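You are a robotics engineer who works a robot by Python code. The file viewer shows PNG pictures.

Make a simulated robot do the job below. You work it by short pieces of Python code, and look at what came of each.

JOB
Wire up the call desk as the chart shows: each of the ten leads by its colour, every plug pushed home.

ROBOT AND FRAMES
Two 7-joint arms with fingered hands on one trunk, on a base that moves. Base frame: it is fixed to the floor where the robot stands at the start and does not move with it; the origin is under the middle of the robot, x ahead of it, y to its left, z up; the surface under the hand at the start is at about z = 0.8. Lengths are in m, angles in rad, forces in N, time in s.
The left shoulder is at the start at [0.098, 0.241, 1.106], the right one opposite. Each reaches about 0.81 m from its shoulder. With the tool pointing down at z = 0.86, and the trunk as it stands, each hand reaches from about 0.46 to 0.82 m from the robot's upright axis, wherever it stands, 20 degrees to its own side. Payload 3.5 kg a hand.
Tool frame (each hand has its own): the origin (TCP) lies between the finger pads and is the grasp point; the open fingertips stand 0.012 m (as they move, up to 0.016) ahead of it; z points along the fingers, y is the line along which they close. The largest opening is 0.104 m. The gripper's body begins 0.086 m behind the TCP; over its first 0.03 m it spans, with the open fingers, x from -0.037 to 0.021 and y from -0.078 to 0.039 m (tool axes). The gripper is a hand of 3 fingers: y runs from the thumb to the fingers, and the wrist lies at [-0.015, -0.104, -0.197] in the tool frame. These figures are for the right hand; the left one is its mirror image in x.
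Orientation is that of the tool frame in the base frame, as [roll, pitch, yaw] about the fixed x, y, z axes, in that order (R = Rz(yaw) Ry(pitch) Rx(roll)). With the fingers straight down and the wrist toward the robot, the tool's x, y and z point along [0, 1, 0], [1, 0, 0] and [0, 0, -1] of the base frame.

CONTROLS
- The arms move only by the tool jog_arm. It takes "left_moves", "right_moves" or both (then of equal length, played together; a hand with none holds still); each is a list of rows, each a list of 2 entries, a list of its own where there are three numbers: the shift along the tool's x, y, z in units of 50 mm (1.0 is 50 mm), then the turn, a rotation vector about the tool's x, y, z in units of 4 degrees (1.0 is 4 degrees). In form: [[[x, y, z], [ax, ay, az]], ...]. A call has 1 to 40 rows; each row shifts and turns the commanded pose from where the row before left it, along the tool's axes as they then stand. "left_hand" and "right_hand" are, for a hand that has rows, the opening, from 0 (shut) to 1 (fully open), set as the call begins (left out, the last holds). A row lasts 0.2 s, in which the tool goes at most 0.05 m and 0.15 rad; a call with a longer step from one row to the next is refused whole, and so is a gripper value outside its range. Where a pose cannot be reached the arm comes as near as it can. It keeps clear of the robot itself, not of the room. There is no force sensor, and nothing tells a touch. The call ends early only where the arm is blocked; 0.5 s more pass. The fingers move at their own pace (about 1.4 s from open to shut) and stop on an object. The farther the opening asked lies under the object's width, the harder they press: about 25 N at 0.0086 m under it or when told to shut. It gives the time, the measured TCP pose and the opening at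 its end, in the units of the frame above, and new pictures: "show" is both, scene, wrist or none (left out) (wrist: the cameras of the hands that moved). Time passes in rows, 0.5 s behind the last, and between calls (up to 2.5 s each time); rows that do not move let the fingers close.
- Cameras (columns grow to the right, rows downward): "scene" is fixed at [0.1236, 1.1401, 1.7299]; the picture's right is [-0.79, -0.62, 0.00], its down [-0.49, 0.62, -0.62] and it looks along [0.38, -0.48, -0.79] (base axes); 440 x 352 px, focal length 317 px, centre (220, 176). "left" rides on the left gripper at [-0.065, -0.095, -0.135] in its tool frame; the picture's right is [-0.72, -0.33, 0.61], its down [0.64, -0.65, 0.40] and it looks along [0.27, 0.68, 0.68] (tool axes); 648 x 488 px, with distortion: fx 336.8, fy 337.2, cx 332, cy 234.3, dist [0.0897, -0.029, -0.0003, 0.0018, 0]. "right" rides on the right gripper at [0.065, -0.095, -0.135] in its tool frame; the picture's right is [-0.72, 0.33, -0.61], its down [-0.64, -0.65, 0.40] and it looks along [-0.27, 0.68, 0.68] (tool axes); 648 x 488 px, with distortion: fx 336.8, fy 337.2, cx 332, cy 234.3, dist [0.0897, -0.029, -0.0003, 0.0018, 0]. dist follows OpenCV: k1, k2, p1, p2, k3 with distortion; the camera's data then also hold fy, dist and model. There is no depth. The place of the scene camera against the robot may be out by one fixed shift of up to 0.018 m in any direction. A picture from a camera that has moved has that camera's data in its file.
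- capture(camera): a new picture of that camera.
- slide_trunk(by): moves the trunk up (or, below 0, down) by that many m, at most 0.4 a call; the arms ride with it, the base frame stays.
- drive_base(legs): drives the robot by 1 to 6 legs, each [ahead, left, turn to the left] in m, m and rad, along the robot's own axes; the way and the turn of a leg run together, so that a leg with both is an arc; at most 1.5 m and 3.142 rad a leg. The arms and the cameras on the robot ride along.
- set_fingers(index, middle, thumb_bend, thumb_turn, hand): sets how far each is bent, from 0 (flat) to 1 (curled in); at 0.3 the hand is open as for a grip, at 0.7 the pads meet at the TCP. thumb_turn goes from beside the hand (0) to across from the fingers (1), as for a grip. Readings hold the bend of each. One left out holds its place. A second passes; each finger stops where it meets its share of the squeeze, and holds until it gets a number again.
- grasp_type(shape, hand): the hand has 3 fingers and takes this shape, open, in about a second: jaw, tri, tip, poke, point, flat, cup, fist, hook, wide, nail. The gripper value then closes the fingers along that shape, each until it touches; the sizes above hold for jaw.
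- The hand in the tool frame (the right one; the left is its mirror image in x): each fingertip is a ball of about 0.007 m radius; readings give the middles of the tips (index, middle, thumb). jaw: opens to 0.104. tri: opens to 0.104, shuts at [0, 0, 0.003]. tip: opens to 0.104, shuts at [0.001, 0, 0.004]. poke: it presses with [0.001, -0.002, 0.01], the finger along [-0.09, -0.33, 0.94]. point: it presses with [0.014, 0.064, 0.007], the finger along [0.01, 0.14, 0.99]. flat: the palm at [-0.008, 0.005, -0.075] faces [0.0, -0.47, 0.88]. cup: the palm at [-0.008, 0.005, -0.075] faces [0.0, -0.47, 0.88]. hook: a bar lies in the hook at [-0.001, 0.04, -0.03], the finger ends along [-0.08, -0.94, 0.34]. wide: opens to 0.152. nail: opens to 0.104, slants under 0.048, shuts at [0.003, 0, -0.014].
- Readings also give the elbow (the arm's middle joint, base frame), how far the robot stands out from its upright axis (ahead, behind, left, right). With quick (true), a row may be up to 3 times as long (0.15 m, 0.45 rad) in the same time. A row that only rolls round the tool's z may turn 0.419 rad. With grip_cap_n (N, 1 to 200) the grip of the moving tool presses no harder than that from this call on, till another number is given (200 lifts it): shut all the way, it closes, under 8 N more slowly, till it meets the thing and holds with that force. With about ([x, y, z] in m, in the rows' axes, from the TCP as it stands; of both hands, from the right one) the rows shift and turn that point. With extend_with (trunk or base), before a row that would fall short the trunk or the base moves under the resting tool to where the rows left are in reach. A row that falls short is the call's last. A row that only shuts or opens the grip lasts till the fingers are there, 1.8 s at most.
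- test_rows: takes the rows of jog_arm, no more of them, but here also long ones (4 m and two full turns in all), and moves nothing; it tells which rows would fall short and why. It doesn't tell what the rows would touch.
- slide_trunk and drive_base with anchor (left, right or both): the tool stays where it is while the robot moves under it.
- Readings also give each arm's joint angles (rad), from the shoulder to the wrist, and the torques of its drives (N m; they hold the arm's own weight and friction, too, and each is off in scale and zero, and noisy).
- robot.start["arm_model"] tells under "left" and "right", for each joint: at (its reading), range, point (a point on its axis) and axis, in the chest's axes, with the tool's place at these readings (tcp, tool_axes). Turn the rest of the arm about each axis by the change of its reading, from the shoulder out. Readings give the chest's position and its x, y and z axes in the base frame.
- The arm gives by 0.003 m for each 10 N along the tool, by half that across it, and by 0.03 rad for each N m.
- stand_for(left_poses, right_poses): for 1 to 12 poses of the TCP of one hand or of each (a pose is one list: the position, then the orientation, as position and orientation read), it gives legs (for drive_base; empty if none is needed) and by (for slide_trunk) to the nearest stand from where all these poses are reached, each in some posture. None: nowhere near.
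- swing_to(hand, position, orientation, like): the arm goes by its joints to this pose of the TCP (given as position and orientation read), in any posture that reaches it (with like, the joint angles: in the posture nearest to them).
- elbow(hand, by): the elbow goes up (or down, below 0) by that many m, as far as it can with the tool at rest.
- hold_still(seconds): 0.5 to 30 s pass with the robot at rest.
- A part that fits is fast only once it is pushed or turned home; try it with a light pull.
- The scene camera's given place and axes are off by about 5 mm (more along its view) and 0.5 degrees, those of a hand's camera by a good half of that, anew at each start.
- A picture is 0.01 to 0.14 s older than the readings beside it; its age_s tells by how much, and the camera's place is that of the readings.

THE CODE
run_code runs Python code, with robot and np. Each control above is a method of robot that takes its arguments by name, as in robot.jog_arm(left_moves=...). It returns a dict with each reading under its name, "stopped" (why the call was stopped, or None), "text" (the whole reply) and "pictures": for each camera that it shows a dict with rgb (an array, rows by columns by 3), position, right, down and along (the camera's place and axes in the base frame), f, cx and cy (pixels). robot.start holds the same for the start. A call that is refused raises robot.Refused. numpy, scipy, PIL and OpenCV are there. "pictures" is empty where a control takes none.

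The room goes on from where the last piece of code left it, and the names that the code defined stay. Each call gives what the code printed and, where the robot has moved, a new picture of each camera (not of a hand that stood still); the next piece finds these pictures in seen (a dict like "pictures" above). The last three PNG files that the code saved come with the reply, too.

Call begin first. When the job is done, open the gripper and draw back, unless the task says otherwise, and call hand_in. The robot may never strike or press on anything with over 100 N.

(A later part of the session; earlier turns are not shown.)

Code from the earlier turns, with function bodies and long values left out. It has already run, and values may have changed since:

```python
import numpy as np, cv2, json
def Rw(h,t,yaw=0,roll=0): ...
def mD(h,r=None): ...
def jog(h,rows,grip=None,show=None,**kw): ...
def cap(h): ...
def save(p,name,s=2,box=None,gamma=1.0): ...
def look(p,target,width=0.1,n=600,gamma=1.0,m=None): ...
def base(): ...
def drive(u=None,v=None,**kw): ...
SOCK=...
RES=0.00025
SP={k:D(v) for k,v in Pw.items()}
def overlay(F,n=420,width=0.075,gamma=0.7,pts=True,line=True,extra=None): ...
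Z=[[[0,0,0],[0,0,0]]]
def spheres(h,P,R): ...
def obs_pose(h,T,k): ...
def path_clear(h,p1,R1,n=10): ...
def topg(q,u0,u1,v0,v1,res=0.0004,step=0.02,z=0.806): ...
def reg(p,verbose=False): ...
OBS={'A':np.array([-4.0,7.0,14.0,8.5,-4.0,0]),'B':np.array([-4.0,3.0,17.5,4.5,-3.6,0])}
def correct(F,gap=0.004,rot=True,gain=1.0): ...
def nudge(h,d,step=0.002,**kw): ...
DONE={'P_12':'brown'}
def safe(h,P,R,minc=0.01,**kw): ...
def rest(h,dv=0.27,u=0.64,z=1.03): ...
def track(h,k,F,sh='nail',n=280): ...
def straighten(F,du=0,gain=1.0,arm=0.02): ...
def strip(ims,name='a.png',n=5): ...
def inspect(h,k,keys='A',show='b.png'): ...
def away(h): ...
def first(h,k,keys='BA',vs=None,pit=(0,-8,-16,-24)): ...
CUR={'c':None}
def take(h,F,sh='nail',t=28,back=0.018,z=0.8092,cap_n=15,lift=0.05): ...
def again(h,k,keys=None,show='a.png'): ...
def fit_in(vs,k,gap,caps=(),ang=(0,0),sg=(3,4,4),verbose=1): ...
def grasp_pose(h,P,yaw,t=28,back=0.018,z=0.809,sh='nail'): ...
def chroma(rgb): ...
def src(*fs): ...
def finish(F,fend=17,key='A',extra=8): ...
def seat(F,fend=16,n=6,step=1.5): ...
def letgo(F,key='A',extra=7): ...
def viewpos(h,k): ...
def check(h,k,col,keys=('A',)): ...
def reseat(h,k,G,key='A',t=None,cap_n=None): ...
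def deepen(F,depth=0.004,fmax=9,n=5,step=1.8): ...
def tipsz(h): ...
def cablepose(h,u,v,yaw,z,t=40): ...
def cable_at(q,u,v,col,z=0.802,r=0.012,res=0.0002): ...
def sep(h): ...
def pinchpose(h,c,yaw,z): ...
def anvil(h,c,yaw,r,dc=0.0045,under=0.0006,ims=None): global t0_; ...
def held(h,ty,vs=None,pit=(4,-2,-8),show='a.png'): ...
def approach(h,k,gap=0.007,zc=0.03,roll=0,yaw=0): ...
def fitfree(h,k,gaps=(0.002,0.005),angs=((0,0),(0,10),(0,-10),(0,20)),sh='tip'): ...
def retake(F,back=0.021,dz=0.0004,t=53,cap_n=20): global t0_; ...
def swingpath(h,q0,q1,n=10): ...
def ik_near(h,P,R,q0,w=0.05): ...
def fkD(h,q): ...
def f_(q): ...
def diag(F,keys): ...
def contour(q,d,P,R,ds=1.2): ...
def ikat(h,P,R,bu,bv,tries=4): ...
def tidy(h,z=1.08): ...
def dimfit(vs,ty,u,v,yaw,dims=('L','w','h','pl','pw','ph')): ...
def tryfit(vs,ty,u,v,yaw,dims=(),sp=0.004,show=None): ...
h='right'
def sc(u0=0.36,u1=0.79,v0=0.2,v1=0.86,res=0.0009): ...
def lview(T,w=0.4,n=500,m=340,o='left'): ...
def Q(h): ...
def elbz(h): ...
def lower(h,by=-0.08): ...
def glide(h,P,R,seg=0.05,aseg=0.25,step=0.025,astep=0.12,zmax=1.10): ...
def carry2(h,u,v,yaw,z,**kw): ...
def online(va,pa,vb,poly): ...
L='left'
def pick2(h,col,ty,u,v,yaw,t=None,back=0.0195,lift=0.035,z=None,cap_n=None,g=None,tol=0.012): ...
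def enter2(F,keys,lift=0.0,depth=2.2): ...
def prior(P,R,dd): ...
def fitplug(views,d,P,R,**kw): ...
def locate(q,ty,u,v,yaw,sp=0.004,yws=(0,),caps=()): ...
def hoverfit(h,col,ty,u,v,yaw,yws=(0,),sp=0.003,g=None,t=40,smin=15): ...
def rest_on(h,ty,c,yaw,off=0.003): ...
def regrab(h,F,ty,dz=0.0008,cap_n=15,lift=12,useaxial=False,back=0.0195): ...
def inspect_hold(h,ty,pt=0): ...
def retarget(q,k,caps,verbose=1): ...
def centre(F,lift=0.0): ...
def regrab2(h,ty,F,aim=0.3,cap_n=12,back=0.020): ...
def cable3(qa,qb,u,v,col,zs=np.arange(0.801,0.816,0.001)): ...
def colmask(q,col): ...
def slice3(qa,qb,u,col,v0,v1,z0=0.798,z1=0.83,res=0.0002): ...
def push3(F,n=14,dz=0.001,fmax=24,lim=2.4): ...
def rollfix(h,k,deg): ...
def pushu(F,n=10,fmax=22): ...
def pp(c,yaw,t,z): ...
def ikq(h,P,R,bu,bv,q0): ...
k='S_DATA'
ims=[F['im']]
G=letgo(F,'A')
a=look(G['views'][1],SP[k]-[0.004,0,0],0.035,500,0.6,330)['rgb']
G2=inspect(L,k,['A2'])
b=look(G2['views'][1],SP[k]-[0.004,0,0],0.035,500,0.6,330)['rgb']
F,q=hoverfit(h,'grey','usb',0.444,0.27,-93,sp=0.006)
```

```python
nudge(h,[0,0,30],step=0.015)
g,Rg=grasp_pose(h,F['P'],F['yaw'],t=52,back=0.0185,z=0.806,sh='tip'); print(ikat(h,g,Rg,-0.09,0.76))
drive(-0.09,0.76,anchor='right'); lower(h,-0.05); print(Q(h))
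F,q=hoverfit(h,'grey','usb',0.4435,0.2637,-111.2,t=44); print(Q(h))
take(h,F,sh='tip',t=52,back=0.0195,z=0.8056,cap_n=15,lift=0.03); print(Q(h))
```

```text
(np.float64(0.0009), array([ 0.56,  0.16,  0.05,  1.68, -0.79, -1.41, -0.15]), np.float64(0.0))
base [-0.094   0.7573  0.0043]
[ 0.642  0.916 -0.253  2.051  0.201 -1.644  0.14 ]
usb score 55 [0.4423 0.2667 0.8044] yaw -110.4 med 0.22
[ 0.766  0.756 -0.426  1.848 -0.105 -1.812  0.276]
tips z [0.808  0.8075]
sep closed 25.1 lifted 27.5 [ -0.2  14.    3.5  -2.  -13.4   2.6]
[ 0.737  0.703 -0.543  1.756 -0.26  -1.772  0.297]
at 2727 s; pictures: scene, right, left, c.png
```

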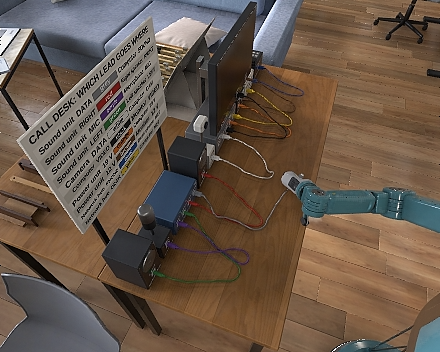

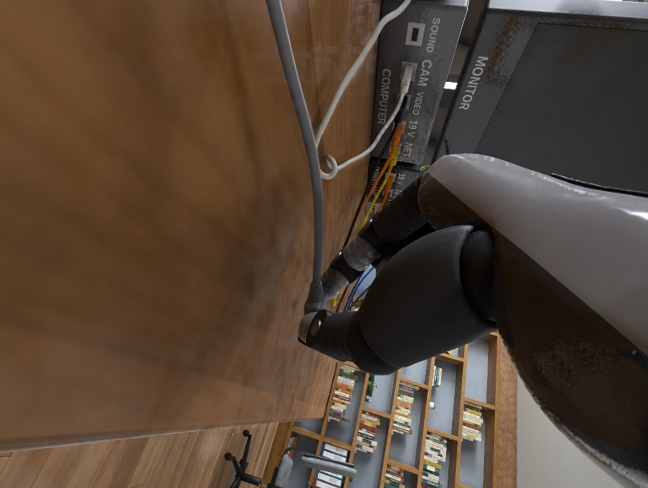

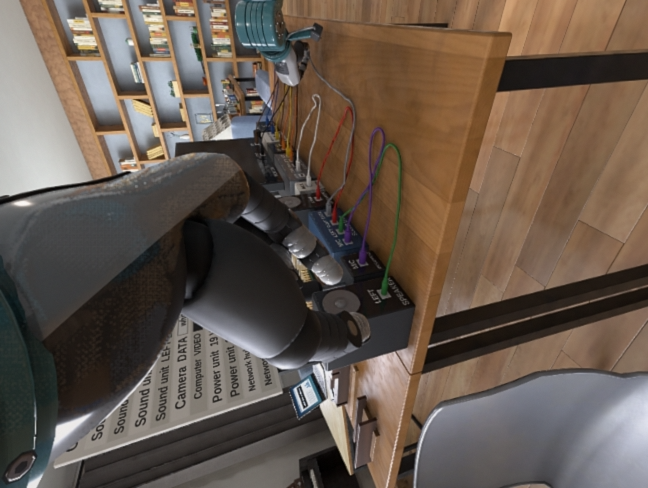

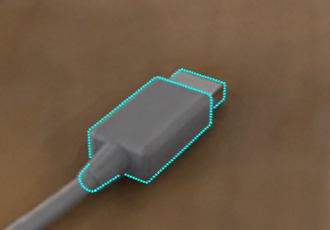

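```python
k='C_SOUND'
carry2(h,0.49,0.32,-80,0.90); carry2(h,0.53,0.34,-55,0.97)
drive(-0.03,0.48,anchor='right'); print(Q(h),sep(h))
carry2(h,0.60,0.28,-25,1.02)
drive(0.04,0.27,anchor='right'); print(Q(h),sep(h))
carry2(h,0.64,0.20,-10,1.0)
save(lview([0.62,0.36,0.86],0.5,800,550),'a.png',1)
```

```text
sep 25.3 [ 0.754  0.855 -0.52   2.033  0.024 -1.541  0.045] elbow z 0.9448
sep 26.5 [ 0.836  1.028 -0.41   2.039  0.497 -1.206 -0.281] elbow z 0.9881
base [-0.0277  0.4861  0.0003]
[ 1.126  0.29  -0.951  2.183 -0.066 -1.948 -0.058] 26.52772134956186
sep 26.5 [ 1.114  0.679 -0.555  2.112  0.709 -1.339 -0.552] elbow z 0.9763
base [ 0.039   0.2651 -0.0017]
[ 1.29   0.091 -0.967  2.07   0.244 -1.709 -0.213] 26.482635820476784
sep 25.9 [ 1.178  0.49  -0.778  2.128  0.667 -1.293 -0.531] elbow z 0.9655
at 2749 s; pictures: scene, right, left, a.png
```

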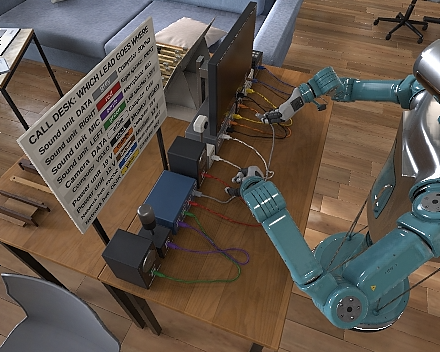

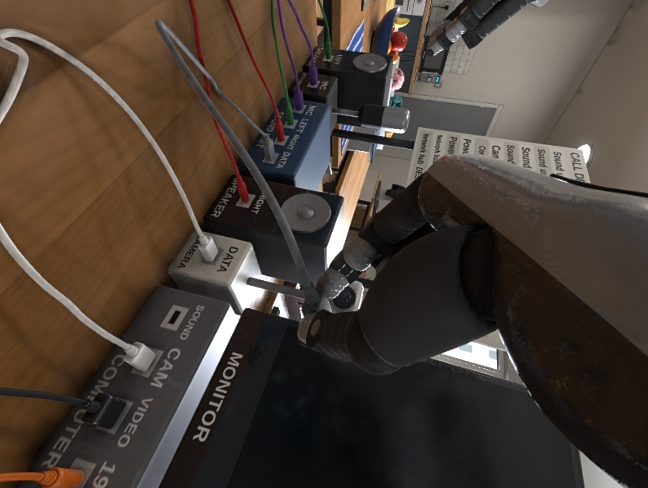

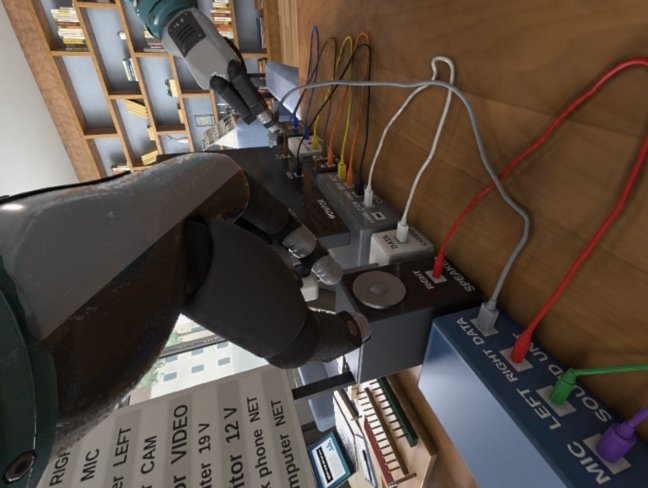

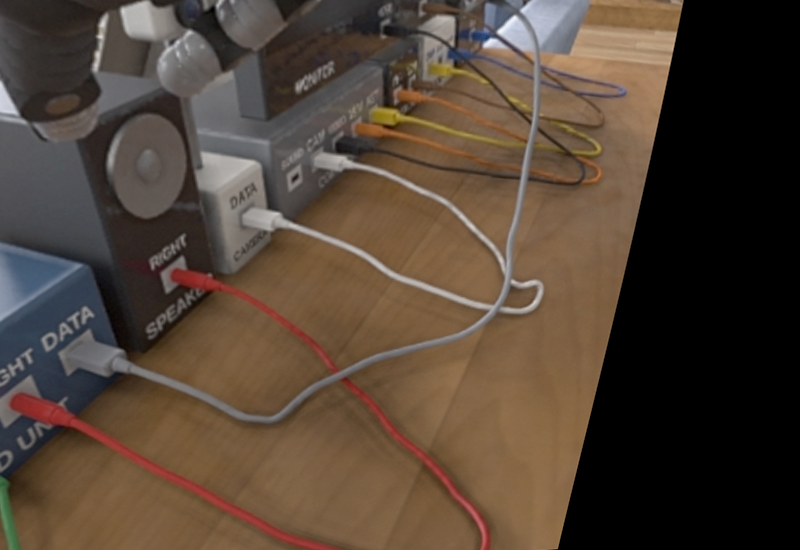

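```python
carry2(h,0.65,0.23,-5,0.90)
drive(0.085,0.2555,anchor='right')
carry2(h,0.72,0.229,0,0.865)
approach(h,k,zc=0.008,gap=0.009,yaw=0); jog(h,Z,0.0,grip_cap_n=20); F=first(h,k,['B','A2'],pit=(6,0,-6,-12))
```

```text
sep 26.4 [ 0.997  0.48  -0.894  1.995  0.553 -1.    -0.649] elbow z 0.922
base [0.0863 0.2558 0.0003]
sep 26.4 [ 1.012  0.487 -0.951  1.815  0.688 -0.789 -0.815] elbow z 0.9238
hand shift between views [ 0.29 -0.41  0.09]
scores [(47, -10), (54, -10), (55, -11), (57, -12)]
tip [0.7679 0.2284 0.8461] ypr [  2.2 -11.8  -2.2] sd [0.08 0.09 0.08 0.32 0.22 0.25] pinch in plug [-22.5  -1.4   3.3] med 0.14
==> tip - socket (mm) [-6.59  2.87  6.35] n [4, 1, 1]
at 2760 s; pictures: scene, right, left, a.png
```

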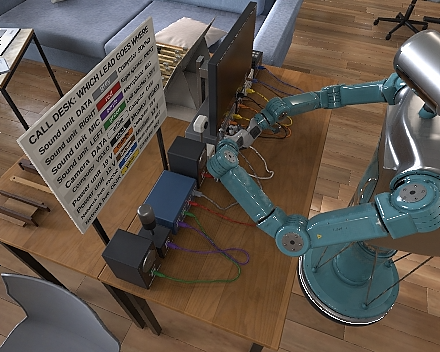

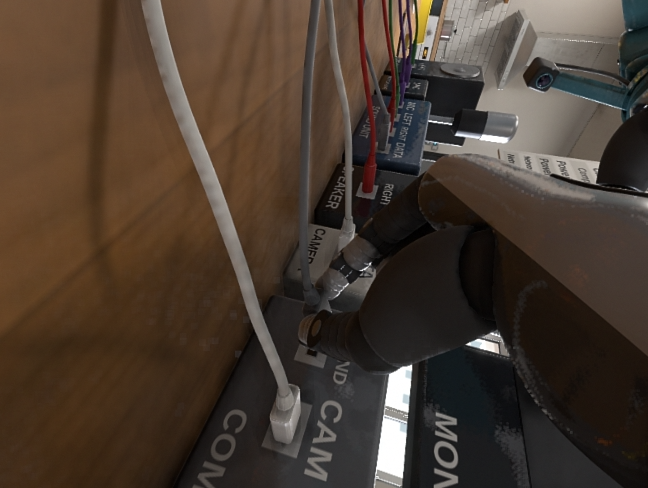

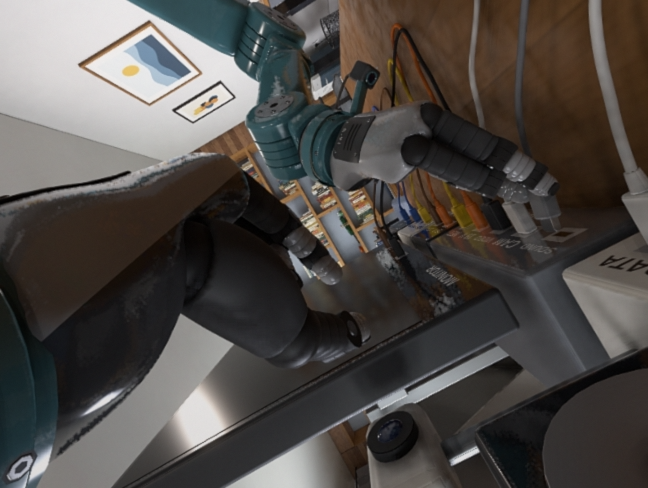

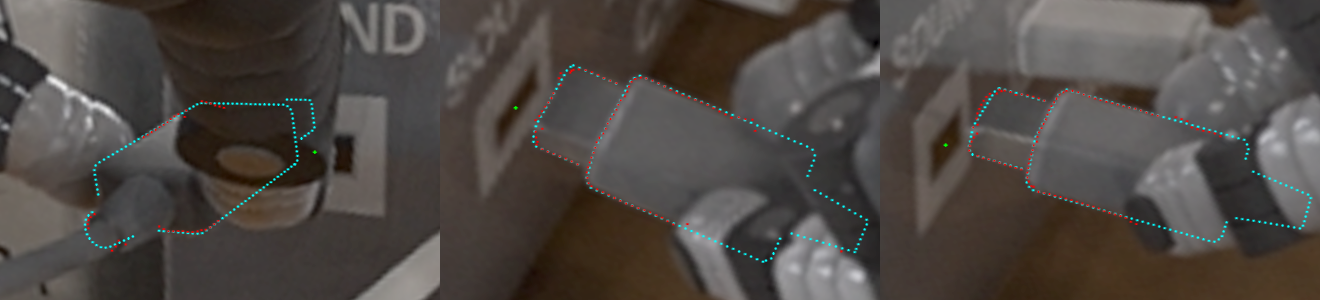

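```python
correct(F,0.007); F=again(h,k,['B','A2'],show='b.png'); print(Q(h),sep(h))
```

```text
hand shift between views [-0.03 -0.17  0.19]
tip [0.7677 0.2256 0.8403] ypr [ 0.5 -0.9  0.2] sd [0.05 0.11 0.06 0.3  0.19 0.26] pinch in plug [-23.   -1.2   3.3] med 0.12
==> tip - socket (mm) [-6.75  0.08  0.52] n [4, 1, 1]
[ 1.134  0.417 -0.972  1.534  0.97  -0.813 -0.897] 24.9707829272532
at 2765 s; pictures: scene, right, b.png
```

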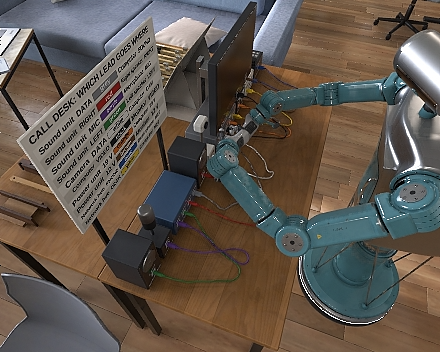

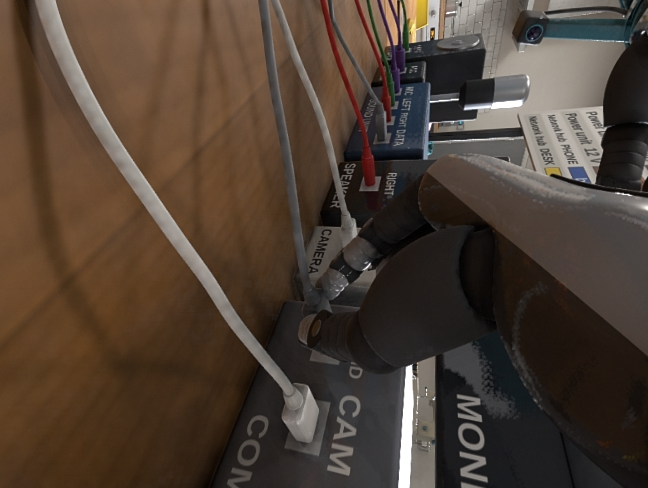

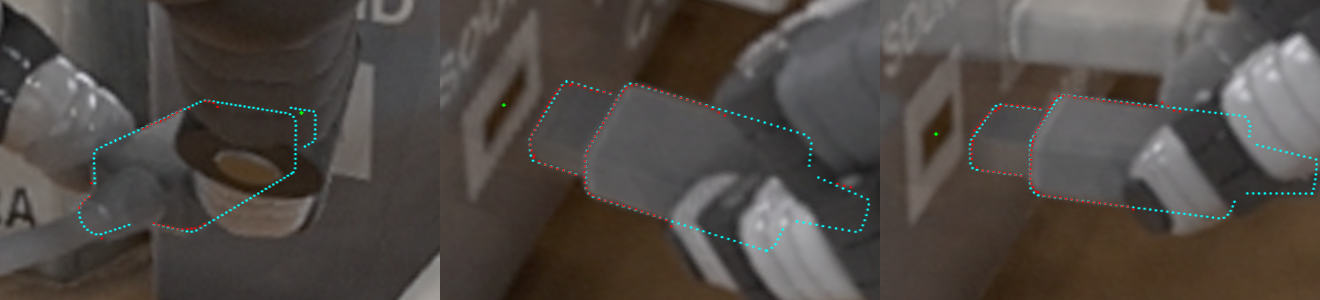

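```python
F=enter2(F,['B','A2'],depth=3.0); ims=[F['im']]
if F['in']:
    for i in range(3):
        straighten(F,1.5,0.3); F=track(h,k,F,'tip'); ims.append(F['im'])
        if F['pinch'][2]>5.0 or F['f'][0]>9 or abs(F['ang']).max()>6: break
save(np.hstack(ims),'a.png',1)
```

```text
hand shift between views [0.02 0.01 0.13]
tip [0.7694 0.2261 0.8398] ypr [0.1 0.5 0. ] sd [0.08 0.12 0.07 0.33 0.23 0.28] pinch in plug [-22.9  -1.4   3.3] med 0.15
==> tip - socket (mm) [-5.05  0.63  0.03] n [4, 1, 1]
  bias spread [ 0.   0.1 -0.1  0.1  0.2 -0.1 -0.2 -0.2] plate shift [0. 0. 0.] [4, 4, 4, 4]
 gap 7.4 ang [ 0.5 -0.4] F [ 2.1 -0.4  0.1] give 1.5 pinch [-22.3  -1.1   3.9] sep 25.0 x [ 1.3 -1.6] med 0.11
in
 gap 6.5 ang [0.9 1.3] F [ 4.  -0.2 -0.3] give 1.7 pinch [-21.9  -0.6   3.9] sep 24.1 x [ 1.3 -2.4] med 0.14
 gap 6.6 ang [ 0.2 -0.5] F [ 5.1 -0.1  0.1] give 3.0 pinch [-21.4  -0.8   4. ] sep 24.1 x [ 1.3 -2.4] med 0.12
 gap 5.6 ang [0.2 0.6] F [ 5.6 -1.3  0.4] give 3.3 pinch [-21.3  -0.6   4.1] sep 24.1 x [ 1.3 -2.4] med 0.13
at 2774 s; pictures: scene, right, b.png, a.png
```

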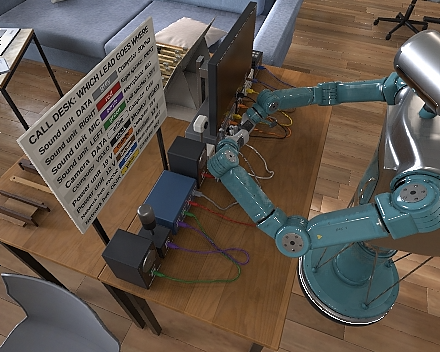

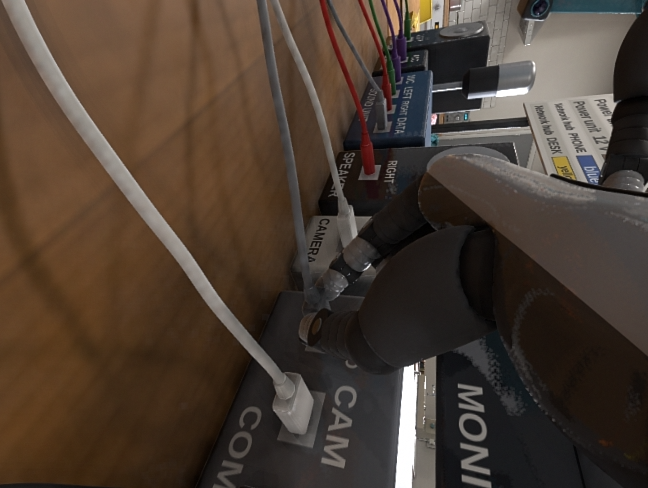

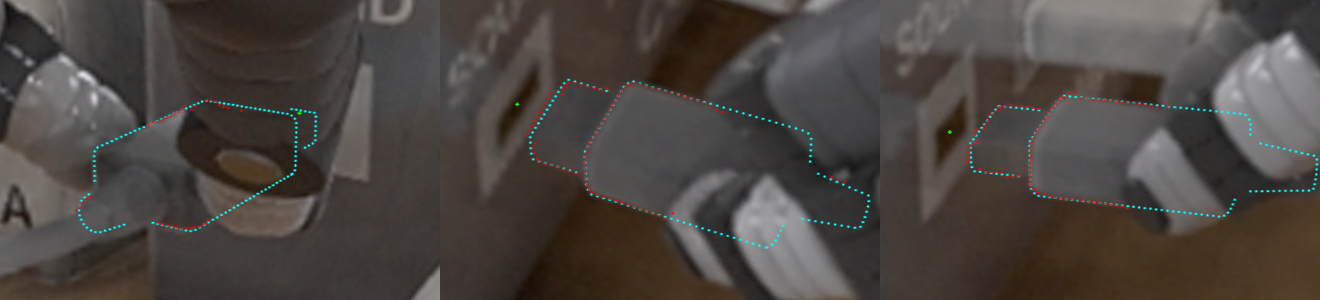

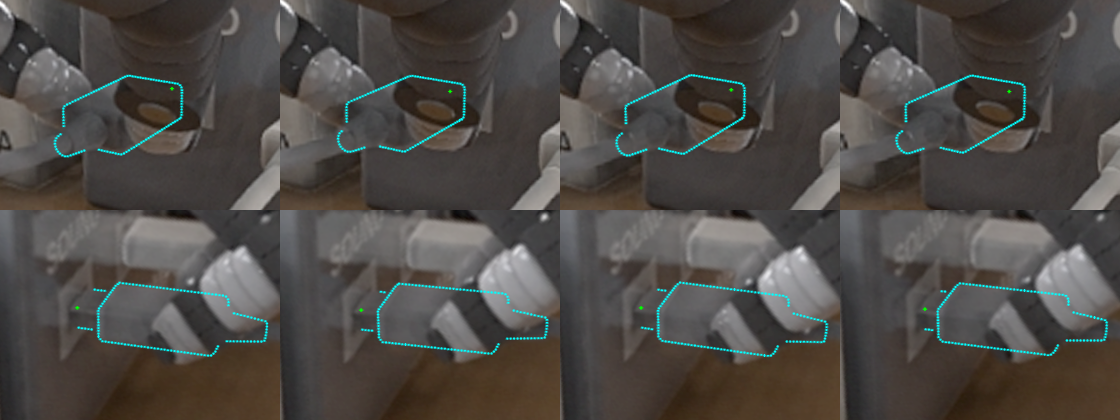

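```python
F=pushu(F)
if F['home']: F=seat(F,15,n=3)
print(F['gap'],F['f'],F['pinch'],F['ang'])
```

```text
gap 4.8 ang [-0.2 -0.7] F [ 9.2 -0.4 -0.6] give 3.8 pinch [-20.9  -0.7   4.2] sep 24.1 x [ 1.3 -2.4] med 0.16
 gap 4.6 ang [-0.6  0.7] F [ 9.6 -0.3 -0.8] give 4.7 pinch [-20.5  -0.4   3.5] sep 24.0 x [ 1.3 -1.1] med 0.11
 gap 4.3 ang [-0.9  0.1] F [12.5 -0.1 -1.2] give 5.6 pinch [-20.1  -0.6   3.4] sep 24.0 x [ 1.3 -1.1] med 0.15
 gap 0.2 ang [ 1.7 -0.2] F [ 8.8 -1.1 -0.4] give 4.1 pinch [-21.4  -1.5   3.9] sep 24.6 x [ 1.4 -1.8] med 0.16
 gap 0.1 ang [ 1.4 -1.3] F [10.7 -0.1 -1.2] give 5.0 pinch [-21.1  -1.3   4.1] sep 24.6 x [ 1.4 -1.8] med 0.16
 gap 0.9 ang [ 1.5 -0.4] F [14.5  0.5 -1.4] give 5.8 pinch [-19.4  -0.7   3.6] sep 24.4 x [ 1.4 -1.5] med 0.15
 gap 0.9 ang [0.3 0.5] F [13.1  0.9 -0.8] give 5.5 pinch [-18.3  -1.2   3.3] sep 24.3 x [ 3.4 -1.5] med 0.11
 gap 0.9 ang [0.1 0.4] F [13.6  1.5 -1.3] give 6.5 pinch [-17.9  -1.    3.3] sep 24.4 x [ 3.4 -1.5] med 0.13
0.0008891870780391997 [13.6  1.5 -1.3] [-17.8722  -1.0093   3.341 ] [0.1 0.4]
at 2780 s; pictures: scene, right, a.png
```

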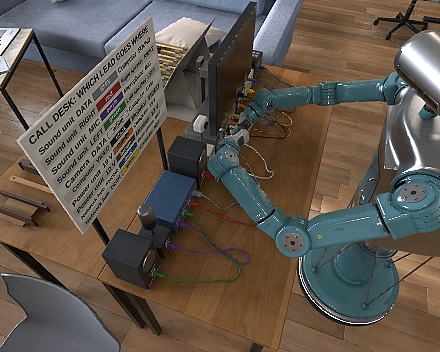

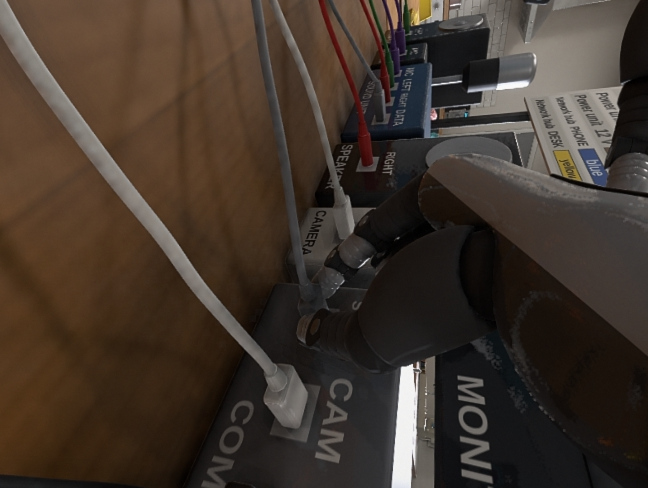

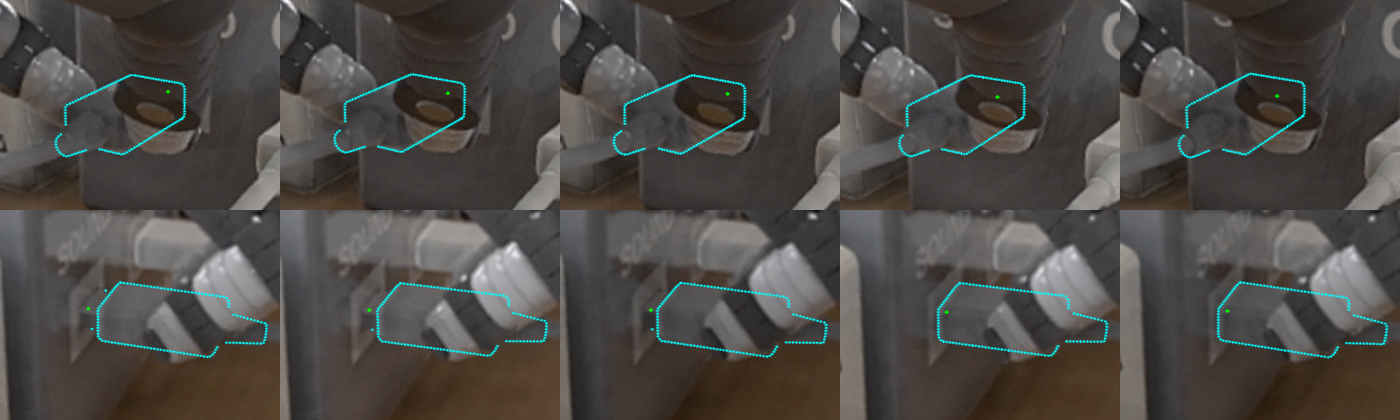

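```python
G=letgo(F,'A2'); DONE['C_SOUND']='grey'
a=look(G['views'][1],SP[k]-[0.004,0,0],0.035,450,0.55,330)['rgb']
G2=inspect(h,k,['B']); b=look(G2['views'][1],SP[k]-[0.004,0,0],0.035,450,0.55,330)['rgb']
G3=inspect(h,k,['A']); c=look(G3['views'][1],SP[k]-[0.004,0,0],0.035,450,0.55,330)['rgb']
save(np.hstack([a,b,c]),'a.png',1); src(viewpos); print(DONE)
```

```text
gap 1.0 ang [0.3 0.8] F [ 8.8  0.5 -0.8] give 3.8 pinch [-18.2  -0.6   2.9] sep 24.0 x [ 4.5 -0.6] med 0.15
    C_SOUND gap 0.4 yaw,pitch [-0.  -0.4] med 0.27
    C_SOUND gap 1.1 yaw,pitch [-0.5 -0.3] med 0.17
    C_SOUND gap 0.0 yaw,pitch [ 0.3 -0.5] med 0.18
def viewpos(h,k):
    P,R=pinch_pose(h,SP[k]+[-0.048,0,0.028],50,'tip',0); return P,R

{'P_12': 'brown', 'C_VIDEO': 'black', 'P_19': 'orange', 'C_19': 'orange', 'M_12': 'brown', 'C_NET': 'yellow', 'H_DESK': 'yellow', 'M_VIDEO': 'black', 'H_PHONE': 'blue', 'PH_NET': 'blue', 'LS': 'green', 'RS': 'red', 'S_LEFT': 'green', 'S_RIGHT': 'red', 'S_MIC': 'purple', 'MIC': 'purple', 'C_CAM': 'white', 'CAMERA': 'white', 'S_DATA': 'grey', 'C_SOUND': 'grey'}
at 2788 s; pictures: scene, right, left, b.png, a.png
```

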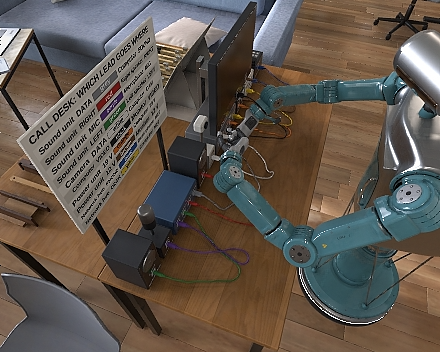

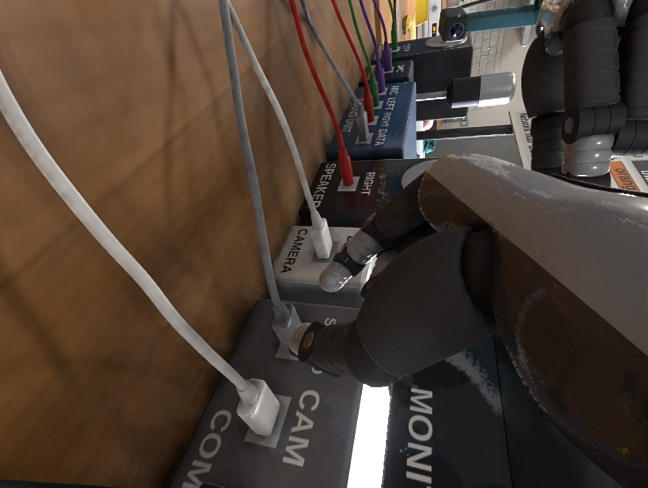

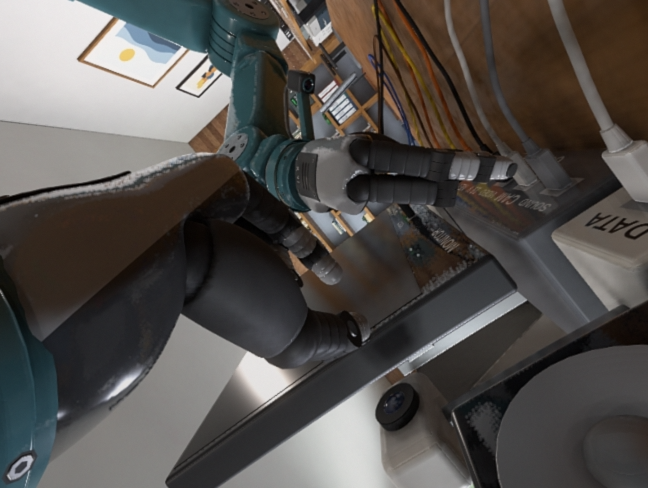

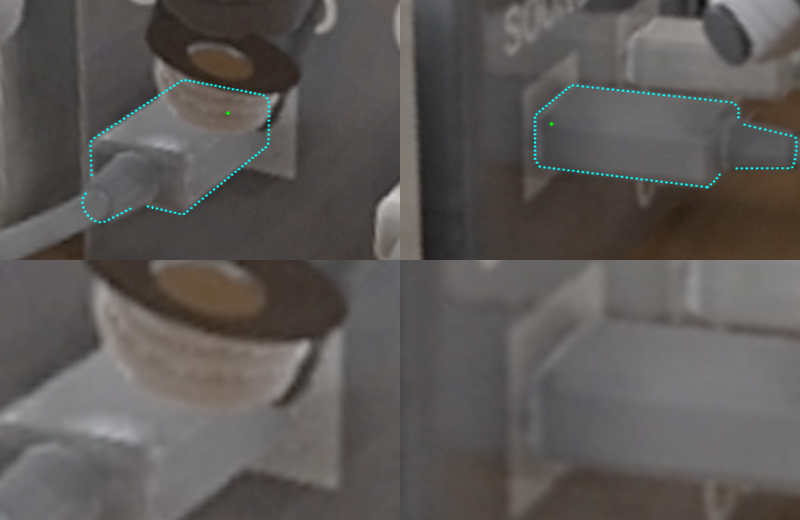

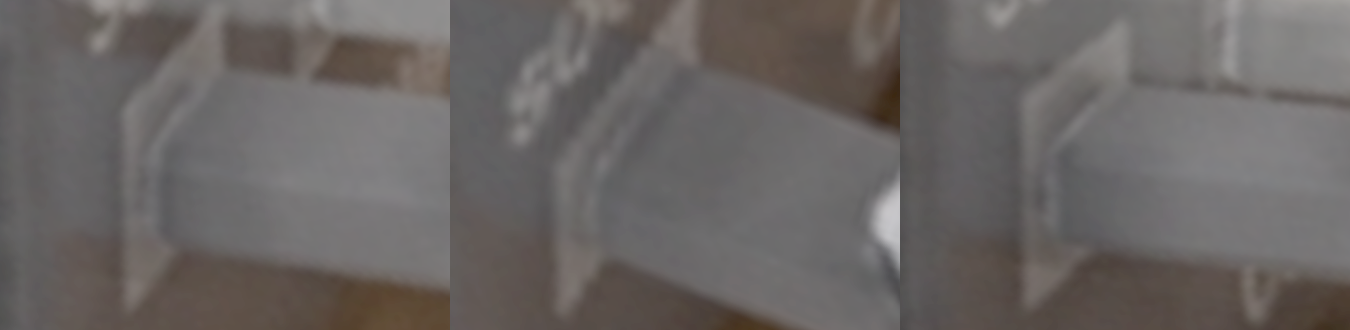

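```python
away(h); rest(h,u=0.60,dv=0.28,z=1.06)
for kk in SP: print(kk,SP[kk].round(4),SOCK[kk][2],DONE.get(kk))
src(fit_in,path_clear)
P,R=obs_pose(L,np.array([0.7675,0,0.84]),'A2'); print('cam',P+R@np.array([-0.065,-0.095,-0.135]),P)
```

```text
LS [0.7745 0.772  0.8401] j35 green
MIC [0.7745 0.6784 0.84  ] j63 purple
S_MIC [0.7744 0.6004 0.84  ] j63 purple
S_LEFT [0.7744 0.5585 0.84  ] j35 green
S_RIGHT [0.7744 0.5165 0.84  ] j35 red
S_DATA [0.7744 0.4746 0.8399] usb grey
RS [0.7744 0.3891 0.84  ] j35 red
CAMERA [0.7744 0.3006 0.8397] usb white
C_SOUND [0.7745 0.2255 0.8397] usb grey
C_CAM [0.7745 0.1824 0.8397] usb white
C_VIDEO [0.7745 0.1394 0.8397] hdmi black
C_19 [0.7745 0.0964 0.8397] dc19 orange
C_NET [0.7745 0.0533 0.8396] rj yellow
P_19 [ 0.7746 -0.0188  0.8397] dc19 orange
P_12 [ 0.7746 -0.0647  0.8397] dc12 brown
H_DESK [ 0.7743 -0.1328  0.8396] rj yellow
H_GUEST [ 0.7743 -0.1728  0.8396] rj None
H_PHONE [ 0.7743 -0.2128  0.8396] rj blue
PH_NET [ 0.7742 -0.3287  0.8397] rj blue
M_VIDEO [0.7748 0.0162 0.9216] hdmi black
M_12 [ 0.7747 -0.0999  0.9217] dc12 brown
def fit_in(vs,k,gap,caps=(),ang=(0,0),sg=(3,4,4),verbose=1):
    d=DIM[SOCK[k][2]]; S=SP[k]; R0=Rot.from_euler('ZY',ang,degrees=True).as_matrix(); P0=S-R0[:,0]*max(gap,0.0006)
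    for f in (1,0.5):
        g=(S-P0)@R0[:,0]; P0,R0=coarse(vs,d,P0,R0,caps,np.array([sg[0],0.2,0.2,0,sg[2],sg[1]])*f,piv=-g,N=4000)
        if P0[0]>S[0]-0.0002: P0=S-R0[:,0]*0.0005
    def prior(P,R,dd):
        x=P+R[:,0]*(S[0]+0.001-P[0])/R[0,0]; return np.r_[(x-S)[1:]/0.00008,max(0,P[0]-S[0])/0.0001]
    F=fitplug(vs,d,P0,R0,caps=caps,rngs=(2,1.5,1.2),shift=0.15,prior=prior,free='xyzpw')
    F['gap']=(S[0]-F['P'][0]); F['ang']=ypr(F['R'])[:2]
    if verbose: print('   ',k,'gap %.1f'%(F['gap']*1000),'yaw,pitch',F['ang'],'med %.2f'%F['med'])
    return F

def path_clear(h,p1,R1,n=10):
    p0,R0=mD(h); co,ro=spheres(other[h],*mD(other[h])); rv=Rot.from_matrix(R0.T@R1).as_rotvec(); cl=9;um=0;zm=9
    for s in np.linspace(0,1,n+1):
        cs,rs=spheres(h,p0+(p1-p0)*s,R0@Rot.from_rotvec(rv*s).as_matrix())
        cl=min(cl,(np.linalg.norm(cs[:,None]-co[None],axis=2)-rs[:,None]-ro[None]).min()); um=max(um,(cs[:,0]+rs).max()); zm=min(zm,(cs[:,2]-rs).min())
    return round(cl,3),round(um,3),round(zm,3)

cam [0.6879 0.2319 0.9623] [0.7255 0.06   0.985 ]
at 2793 s; pictures: scene, right, left
```

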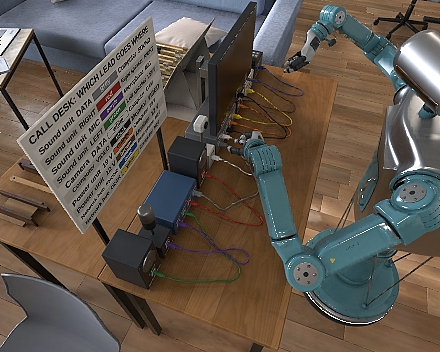

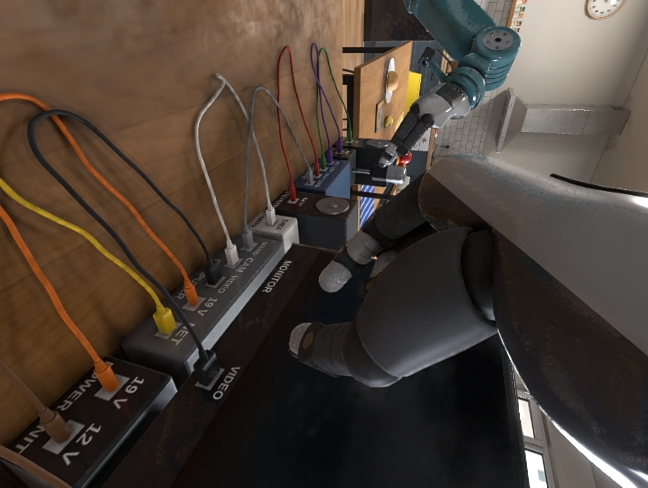

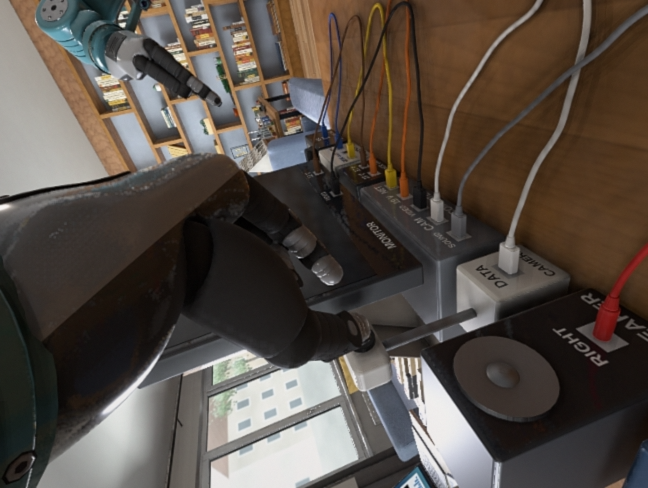

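```python
def sweep(keys,dz=0.0):
    out=[]
    for kk in keys:
        T=SP[kk]-[0.007,0,0]; P,R=obs_pose(L,T,'A2'); P=P+[-0.008,0,dz if SP[kk][2]<0.9 else -0.04]
        if abs(base()[1]-(SP[kk][1]+0.0))>0.07:
            p0,R0=mD(L); safe(L,[min(p0[0],0.68),p0[1],max(p0[2],1.02)],R0); drive(0.075,SP[kk][1]+(0.03 if SP[kk][1]>base()[1] else -0.03))
        pc=path_clear(L,P,R); assert pc[2]>(0.94 if -0.35<SP[kk][1]<0.06 else 0.87),pc
        safe(L,P,R); q=reg(cap(L)); CUR['c']=DONE[kk]
        G=fit_in([q],kk,0.0007,(),sg=(1,1.5,1.5),verbose=0); RES[kk]=round(G['gap']*1000,1)
        im=look(q,SP[kk]-[0.014,0,0],0.06,280,0.6,200)['rgb'].copy(); cv2.putText(im,'%s %.1f'%(kk,G['gap']*1000),(4,192),0,0.55,(0,255,255),1); out.append(im)
        print(kk,DONE[kk],'gap',RES[kk],G['ang'],'n',q['n'],pc)
    return out
RES={}
P,R=obs_pose(L,SP['C_VIDEO']-[0.007,0,0],'A2'); cs,rs=spheres(L,P,R); print((cs[:,2]-rs).min(),(cs[:,0]+rs).max())
dzz=float(max(0,0.947-(cs[:,2]-rs).min())); print(dzz)
rest(h,u=0.58,dv=0.34,z=1.08)
i1=sweep(['C_CAM','C_VIDEO','C_19','C_NET','M_VIDEO','P_19','P_12','M_12','H_DESK','H_PHONE','PH_NET'],dzz)
i1+=[np.zeros_like(i1[0])]
save(np.vstack([np.hstack(i1[j:j+4]) for j in (0,4,8)]),'a.png',1)
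```

```text
0.9319729959159635 0.7492373025769233
0.015027004084036455
base [0.0769 0.1535 0.0023]
Traceback (most recent call last):
  File "code324", line 17, in <module>
    i1=sweep(['C_CAM','C_VIDEO','C_19','C_NET','M_VIDEO','P_19','P_12','M_12','H_DESK','H_PHONE','PH_NET'],dzz)
  File "code324", line 8, in sweep
    safe(L,P,R); q=reg(cap(L)); CUR['c']=DONE[kk]
                   ~~~^^^^^^^^
  File "code33", line 19, in reg
    d=findT(q,SP[k],TM0[k],0.7,0.004)
  File "code33", line 12, in findT
    m=int(rng/RES/max(cs*1.6,0.4)); hh,hw=T.shape[0]//2,T.shape[1]//2
          ~~~^~~~
TypeError: unsupported operand type(s) for /: 'float' and 'dict'
at 2798 s; pictures: scene, right, left
```

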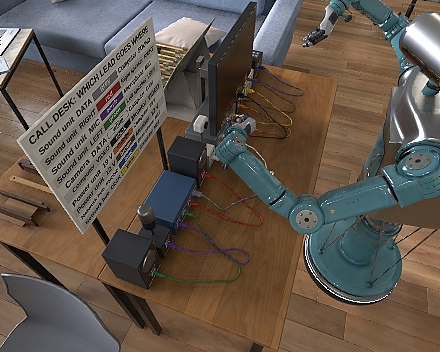

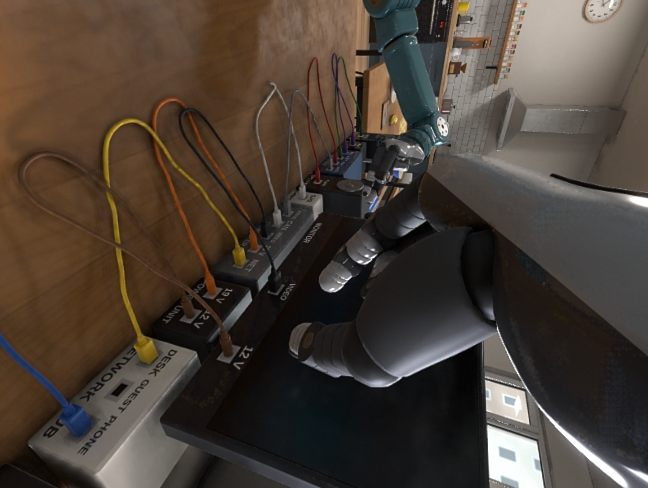

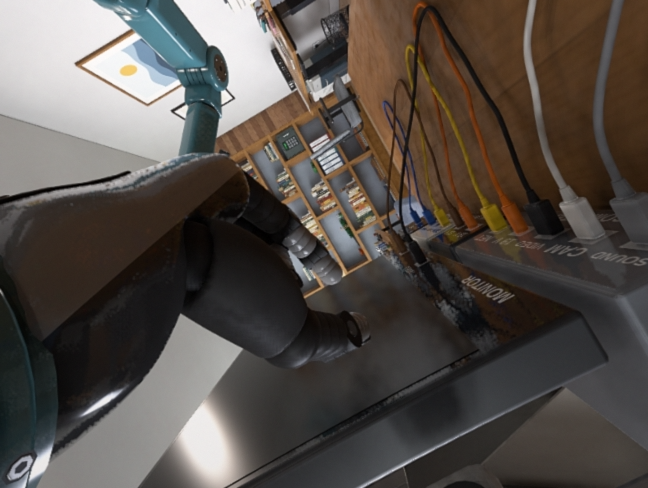

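```python
RES=0.00025; GAPS={}
def sweep(keys,dz=0.0):
    out=[]
    for kk in keys:
        T=SP[kk]-[0.007,0,0]; P,R=obs_pose(L,T,'A2'); P=P+[-0.008,0,dz if SP[kk][2]<0.9 else -0.04]
        if abs(base()[1]-(SP[kk][1]+0.0))>0.07:
            p0,R0=mD(L); safe(L,[min(p0[0],0.68),p0[1],max(p0[2],1.02)],R0); drive(0.075,SP[kk][1]+(0.03 if SP[kk][1]>base()[1] else -0.03))
        pc=path_clear(L,P,R); assert pc[2]>(0.94 if -0.35<SP[kk][1]<0.06 else 0.87),pc
        safe(L,P,R); q=reg(cap(L)); CUR['c']=DONE[kk]
        G=fit_in([q],kk,0.0007,(),sg=(1,1.5,1.5),verbose=0); GAPS[kk]=round(float(G['gap']*1000),1)
        im=look(q,SP[kk]-[0.014,0,0],0.06,320,0.6,230)['rgb'].copy(); cv2.putText(im,'%s %.1f'%(kk,G['gap']*1000),(4,222),0,0.55,(0,255,255),1); out.append(im)
        print(kk,DONE[kk],'gap',GAPS[kk],G['ang'],'n',q['n'],pc)
    return out
i1=sweep(['C_CAM','C_VIDEO','C_19','C_NET','M_VIDEO','P_19','P_12','M_12','H_DESK','H_PHONE','PH_NET'],dzz)
i1+=[np.zeros_like(i1[0])]
save(np.vstack([np.hstack(i1[j:j+4]) for j in (0,4,8)]),'a.png',1)
```

```text
C_CAM white gap 0.3 [ 0.4 -0.6] n 3 (np.float64(0.386), np.float64(0.741), np.float64(0.947))
C_VIDEO black gap 1.0 [-0.5 -1.3] n 5 (np.float64(0.346), np.float64(0.741), np.float64(0.944))
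C_19 orange gap 1.1 [-9.7  5.4] n 4 (np.float64(0.307), np.float64(0.742), np.float64(0.947))
base [ 0.074   0.0227 -0.0017]
C_NET yellow gap 0.5 [-0.4  0.3] n 3 (np.float64(0.291), np.float64(0.741), np.float64(0.947))
M_VIDEO black gap 0.3 [-1.2  0.5] n 2 (np.float64(0.349), np.float64(0.741), np.float64(0.946))
P_19 orange gap 1.1 [-9.1  5.2] n 4 (np.float64(0.322), np.float64(0.742), np.float64(0.947))
base [ 0.0744 -0.0928 -0.0007]
P_12 brown gap 0.4 [-2.6  0.4] n 2 (np.float64(0.306), np.float64(0.741), np.float64(0.947))
M_12 brown gap 0.6 [-6.7  2.3] n 4 (np.float64(0.349), np.float64(0.742), np.float64(0.946))
H_DESK yellow gap -0.0 [0.4 0. ] n 4 (np.float64(0.324), np.float64(0.741), np.float64(0.947))
base [ 0.0722 -0.2435 -0.0027]
H_PHONE blue gap 0.5 [-2.7  1.7] n 1 (np.float64(0.307), np.float64(0.741), np.float64(0.947))
base [ 0.0753 -0.362  -0.0007]
PH_NET blue gap 0.0 [-1.5  1. ] n 1 (np.float64(0.373), np.float64(0.741), np.float64(0.947))
at 2818 s; pictures: scene, right, left, a.png
```

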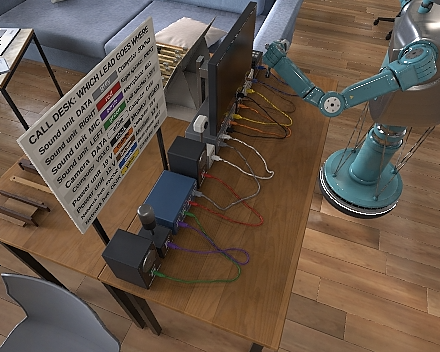

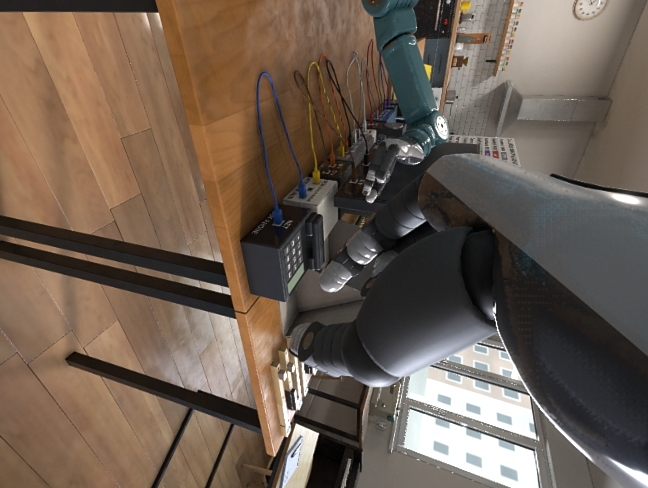

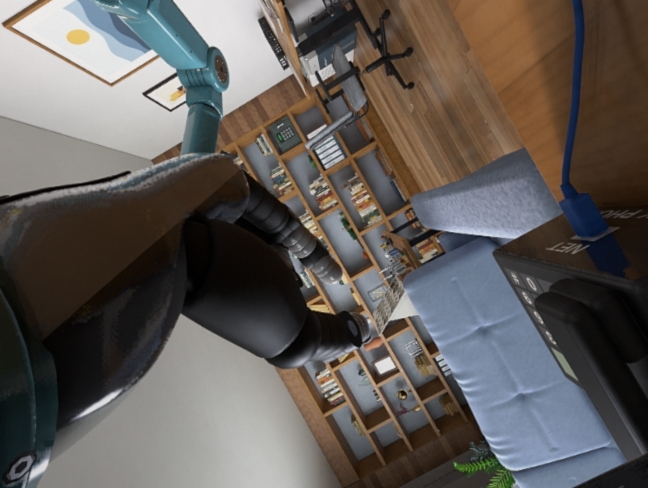

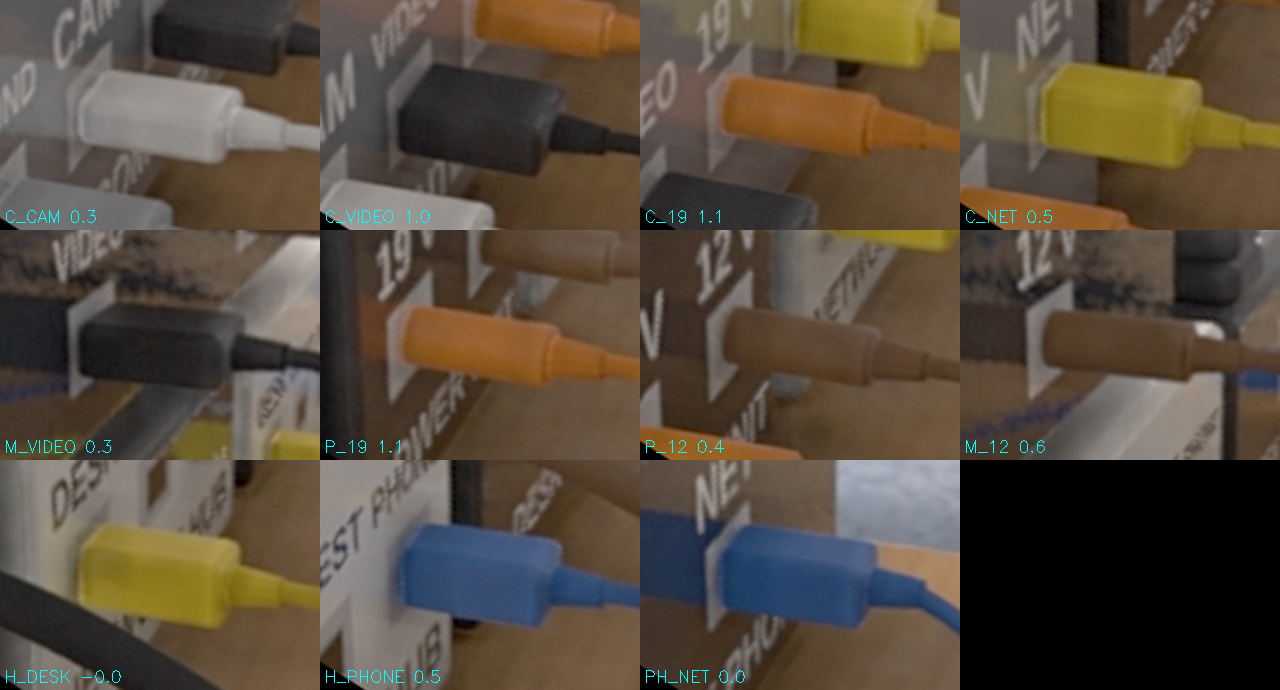

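```python
def two(kk):
    if abs(base()[1]-SP[kk][1])>0.07:
        p0,R0=mD(L); safe(L,[min(p0[0],0.68),p0[1],max(p0[2],1.02)],R0); drive(0.075,SP[kk][1]+(0.03 if SP[kk][1]>base()[1] else -0.03))
    vs=[]; CUR['c']=DONE[kk]
    for key in ('A2','B'):
        P,R=obs_pose(L,SP[kk]-[0.007,0,0],key); P=P+[-0.002,0,(dzz if key=='A2' else 0) if SP[kk][2]<0.9 else -0.02]
        pc=path_clear(L,P,R); assert pc[2]>0.94,pc
        safe(L,P,R); q=reg(cap(L)); vs.append(q)
    G=fit_in(vs,kk,0.0007,(),sg=(1,1.5,1.5),verbose=0); print(kk,'gap %.2f'%(G['gap']*1000),G['ang'],'med %.2f'%G['med'],[q['n'] for q in vs])
    return np.hstack([overlay(G,350,0.055,extra=SP[kk],pts=False)[60:-60]]+[look(q,SP[kk]-[0.003,0,0],0.03,350,0.6,230)['rgb'] for q in vs])
ims=[two(kk) for kk in ('M_12','P_19','C_19','C_VIDEO')]
save(np.vstack(ims),'a.png',1)
```

```text
base [ 0.0748 -0.0717  0.0053]
M_12 gap 0.39 [-1.1  0.4] med 0.14 [3, 0]
P_19 gap 0.35 [-1.   0.9] med 0.29 [3, 2]
base [ 0.0745  0.1286 -0.0067]
C_19 gap 0.24 [-1.3  1. ] med 0.28 [3, 5]
C_VIDEO gap 0.97 [-0.6 -0.9] med 0.17 [3, 5]
at 2836 s; pictures: scene, right, left, a.png
```

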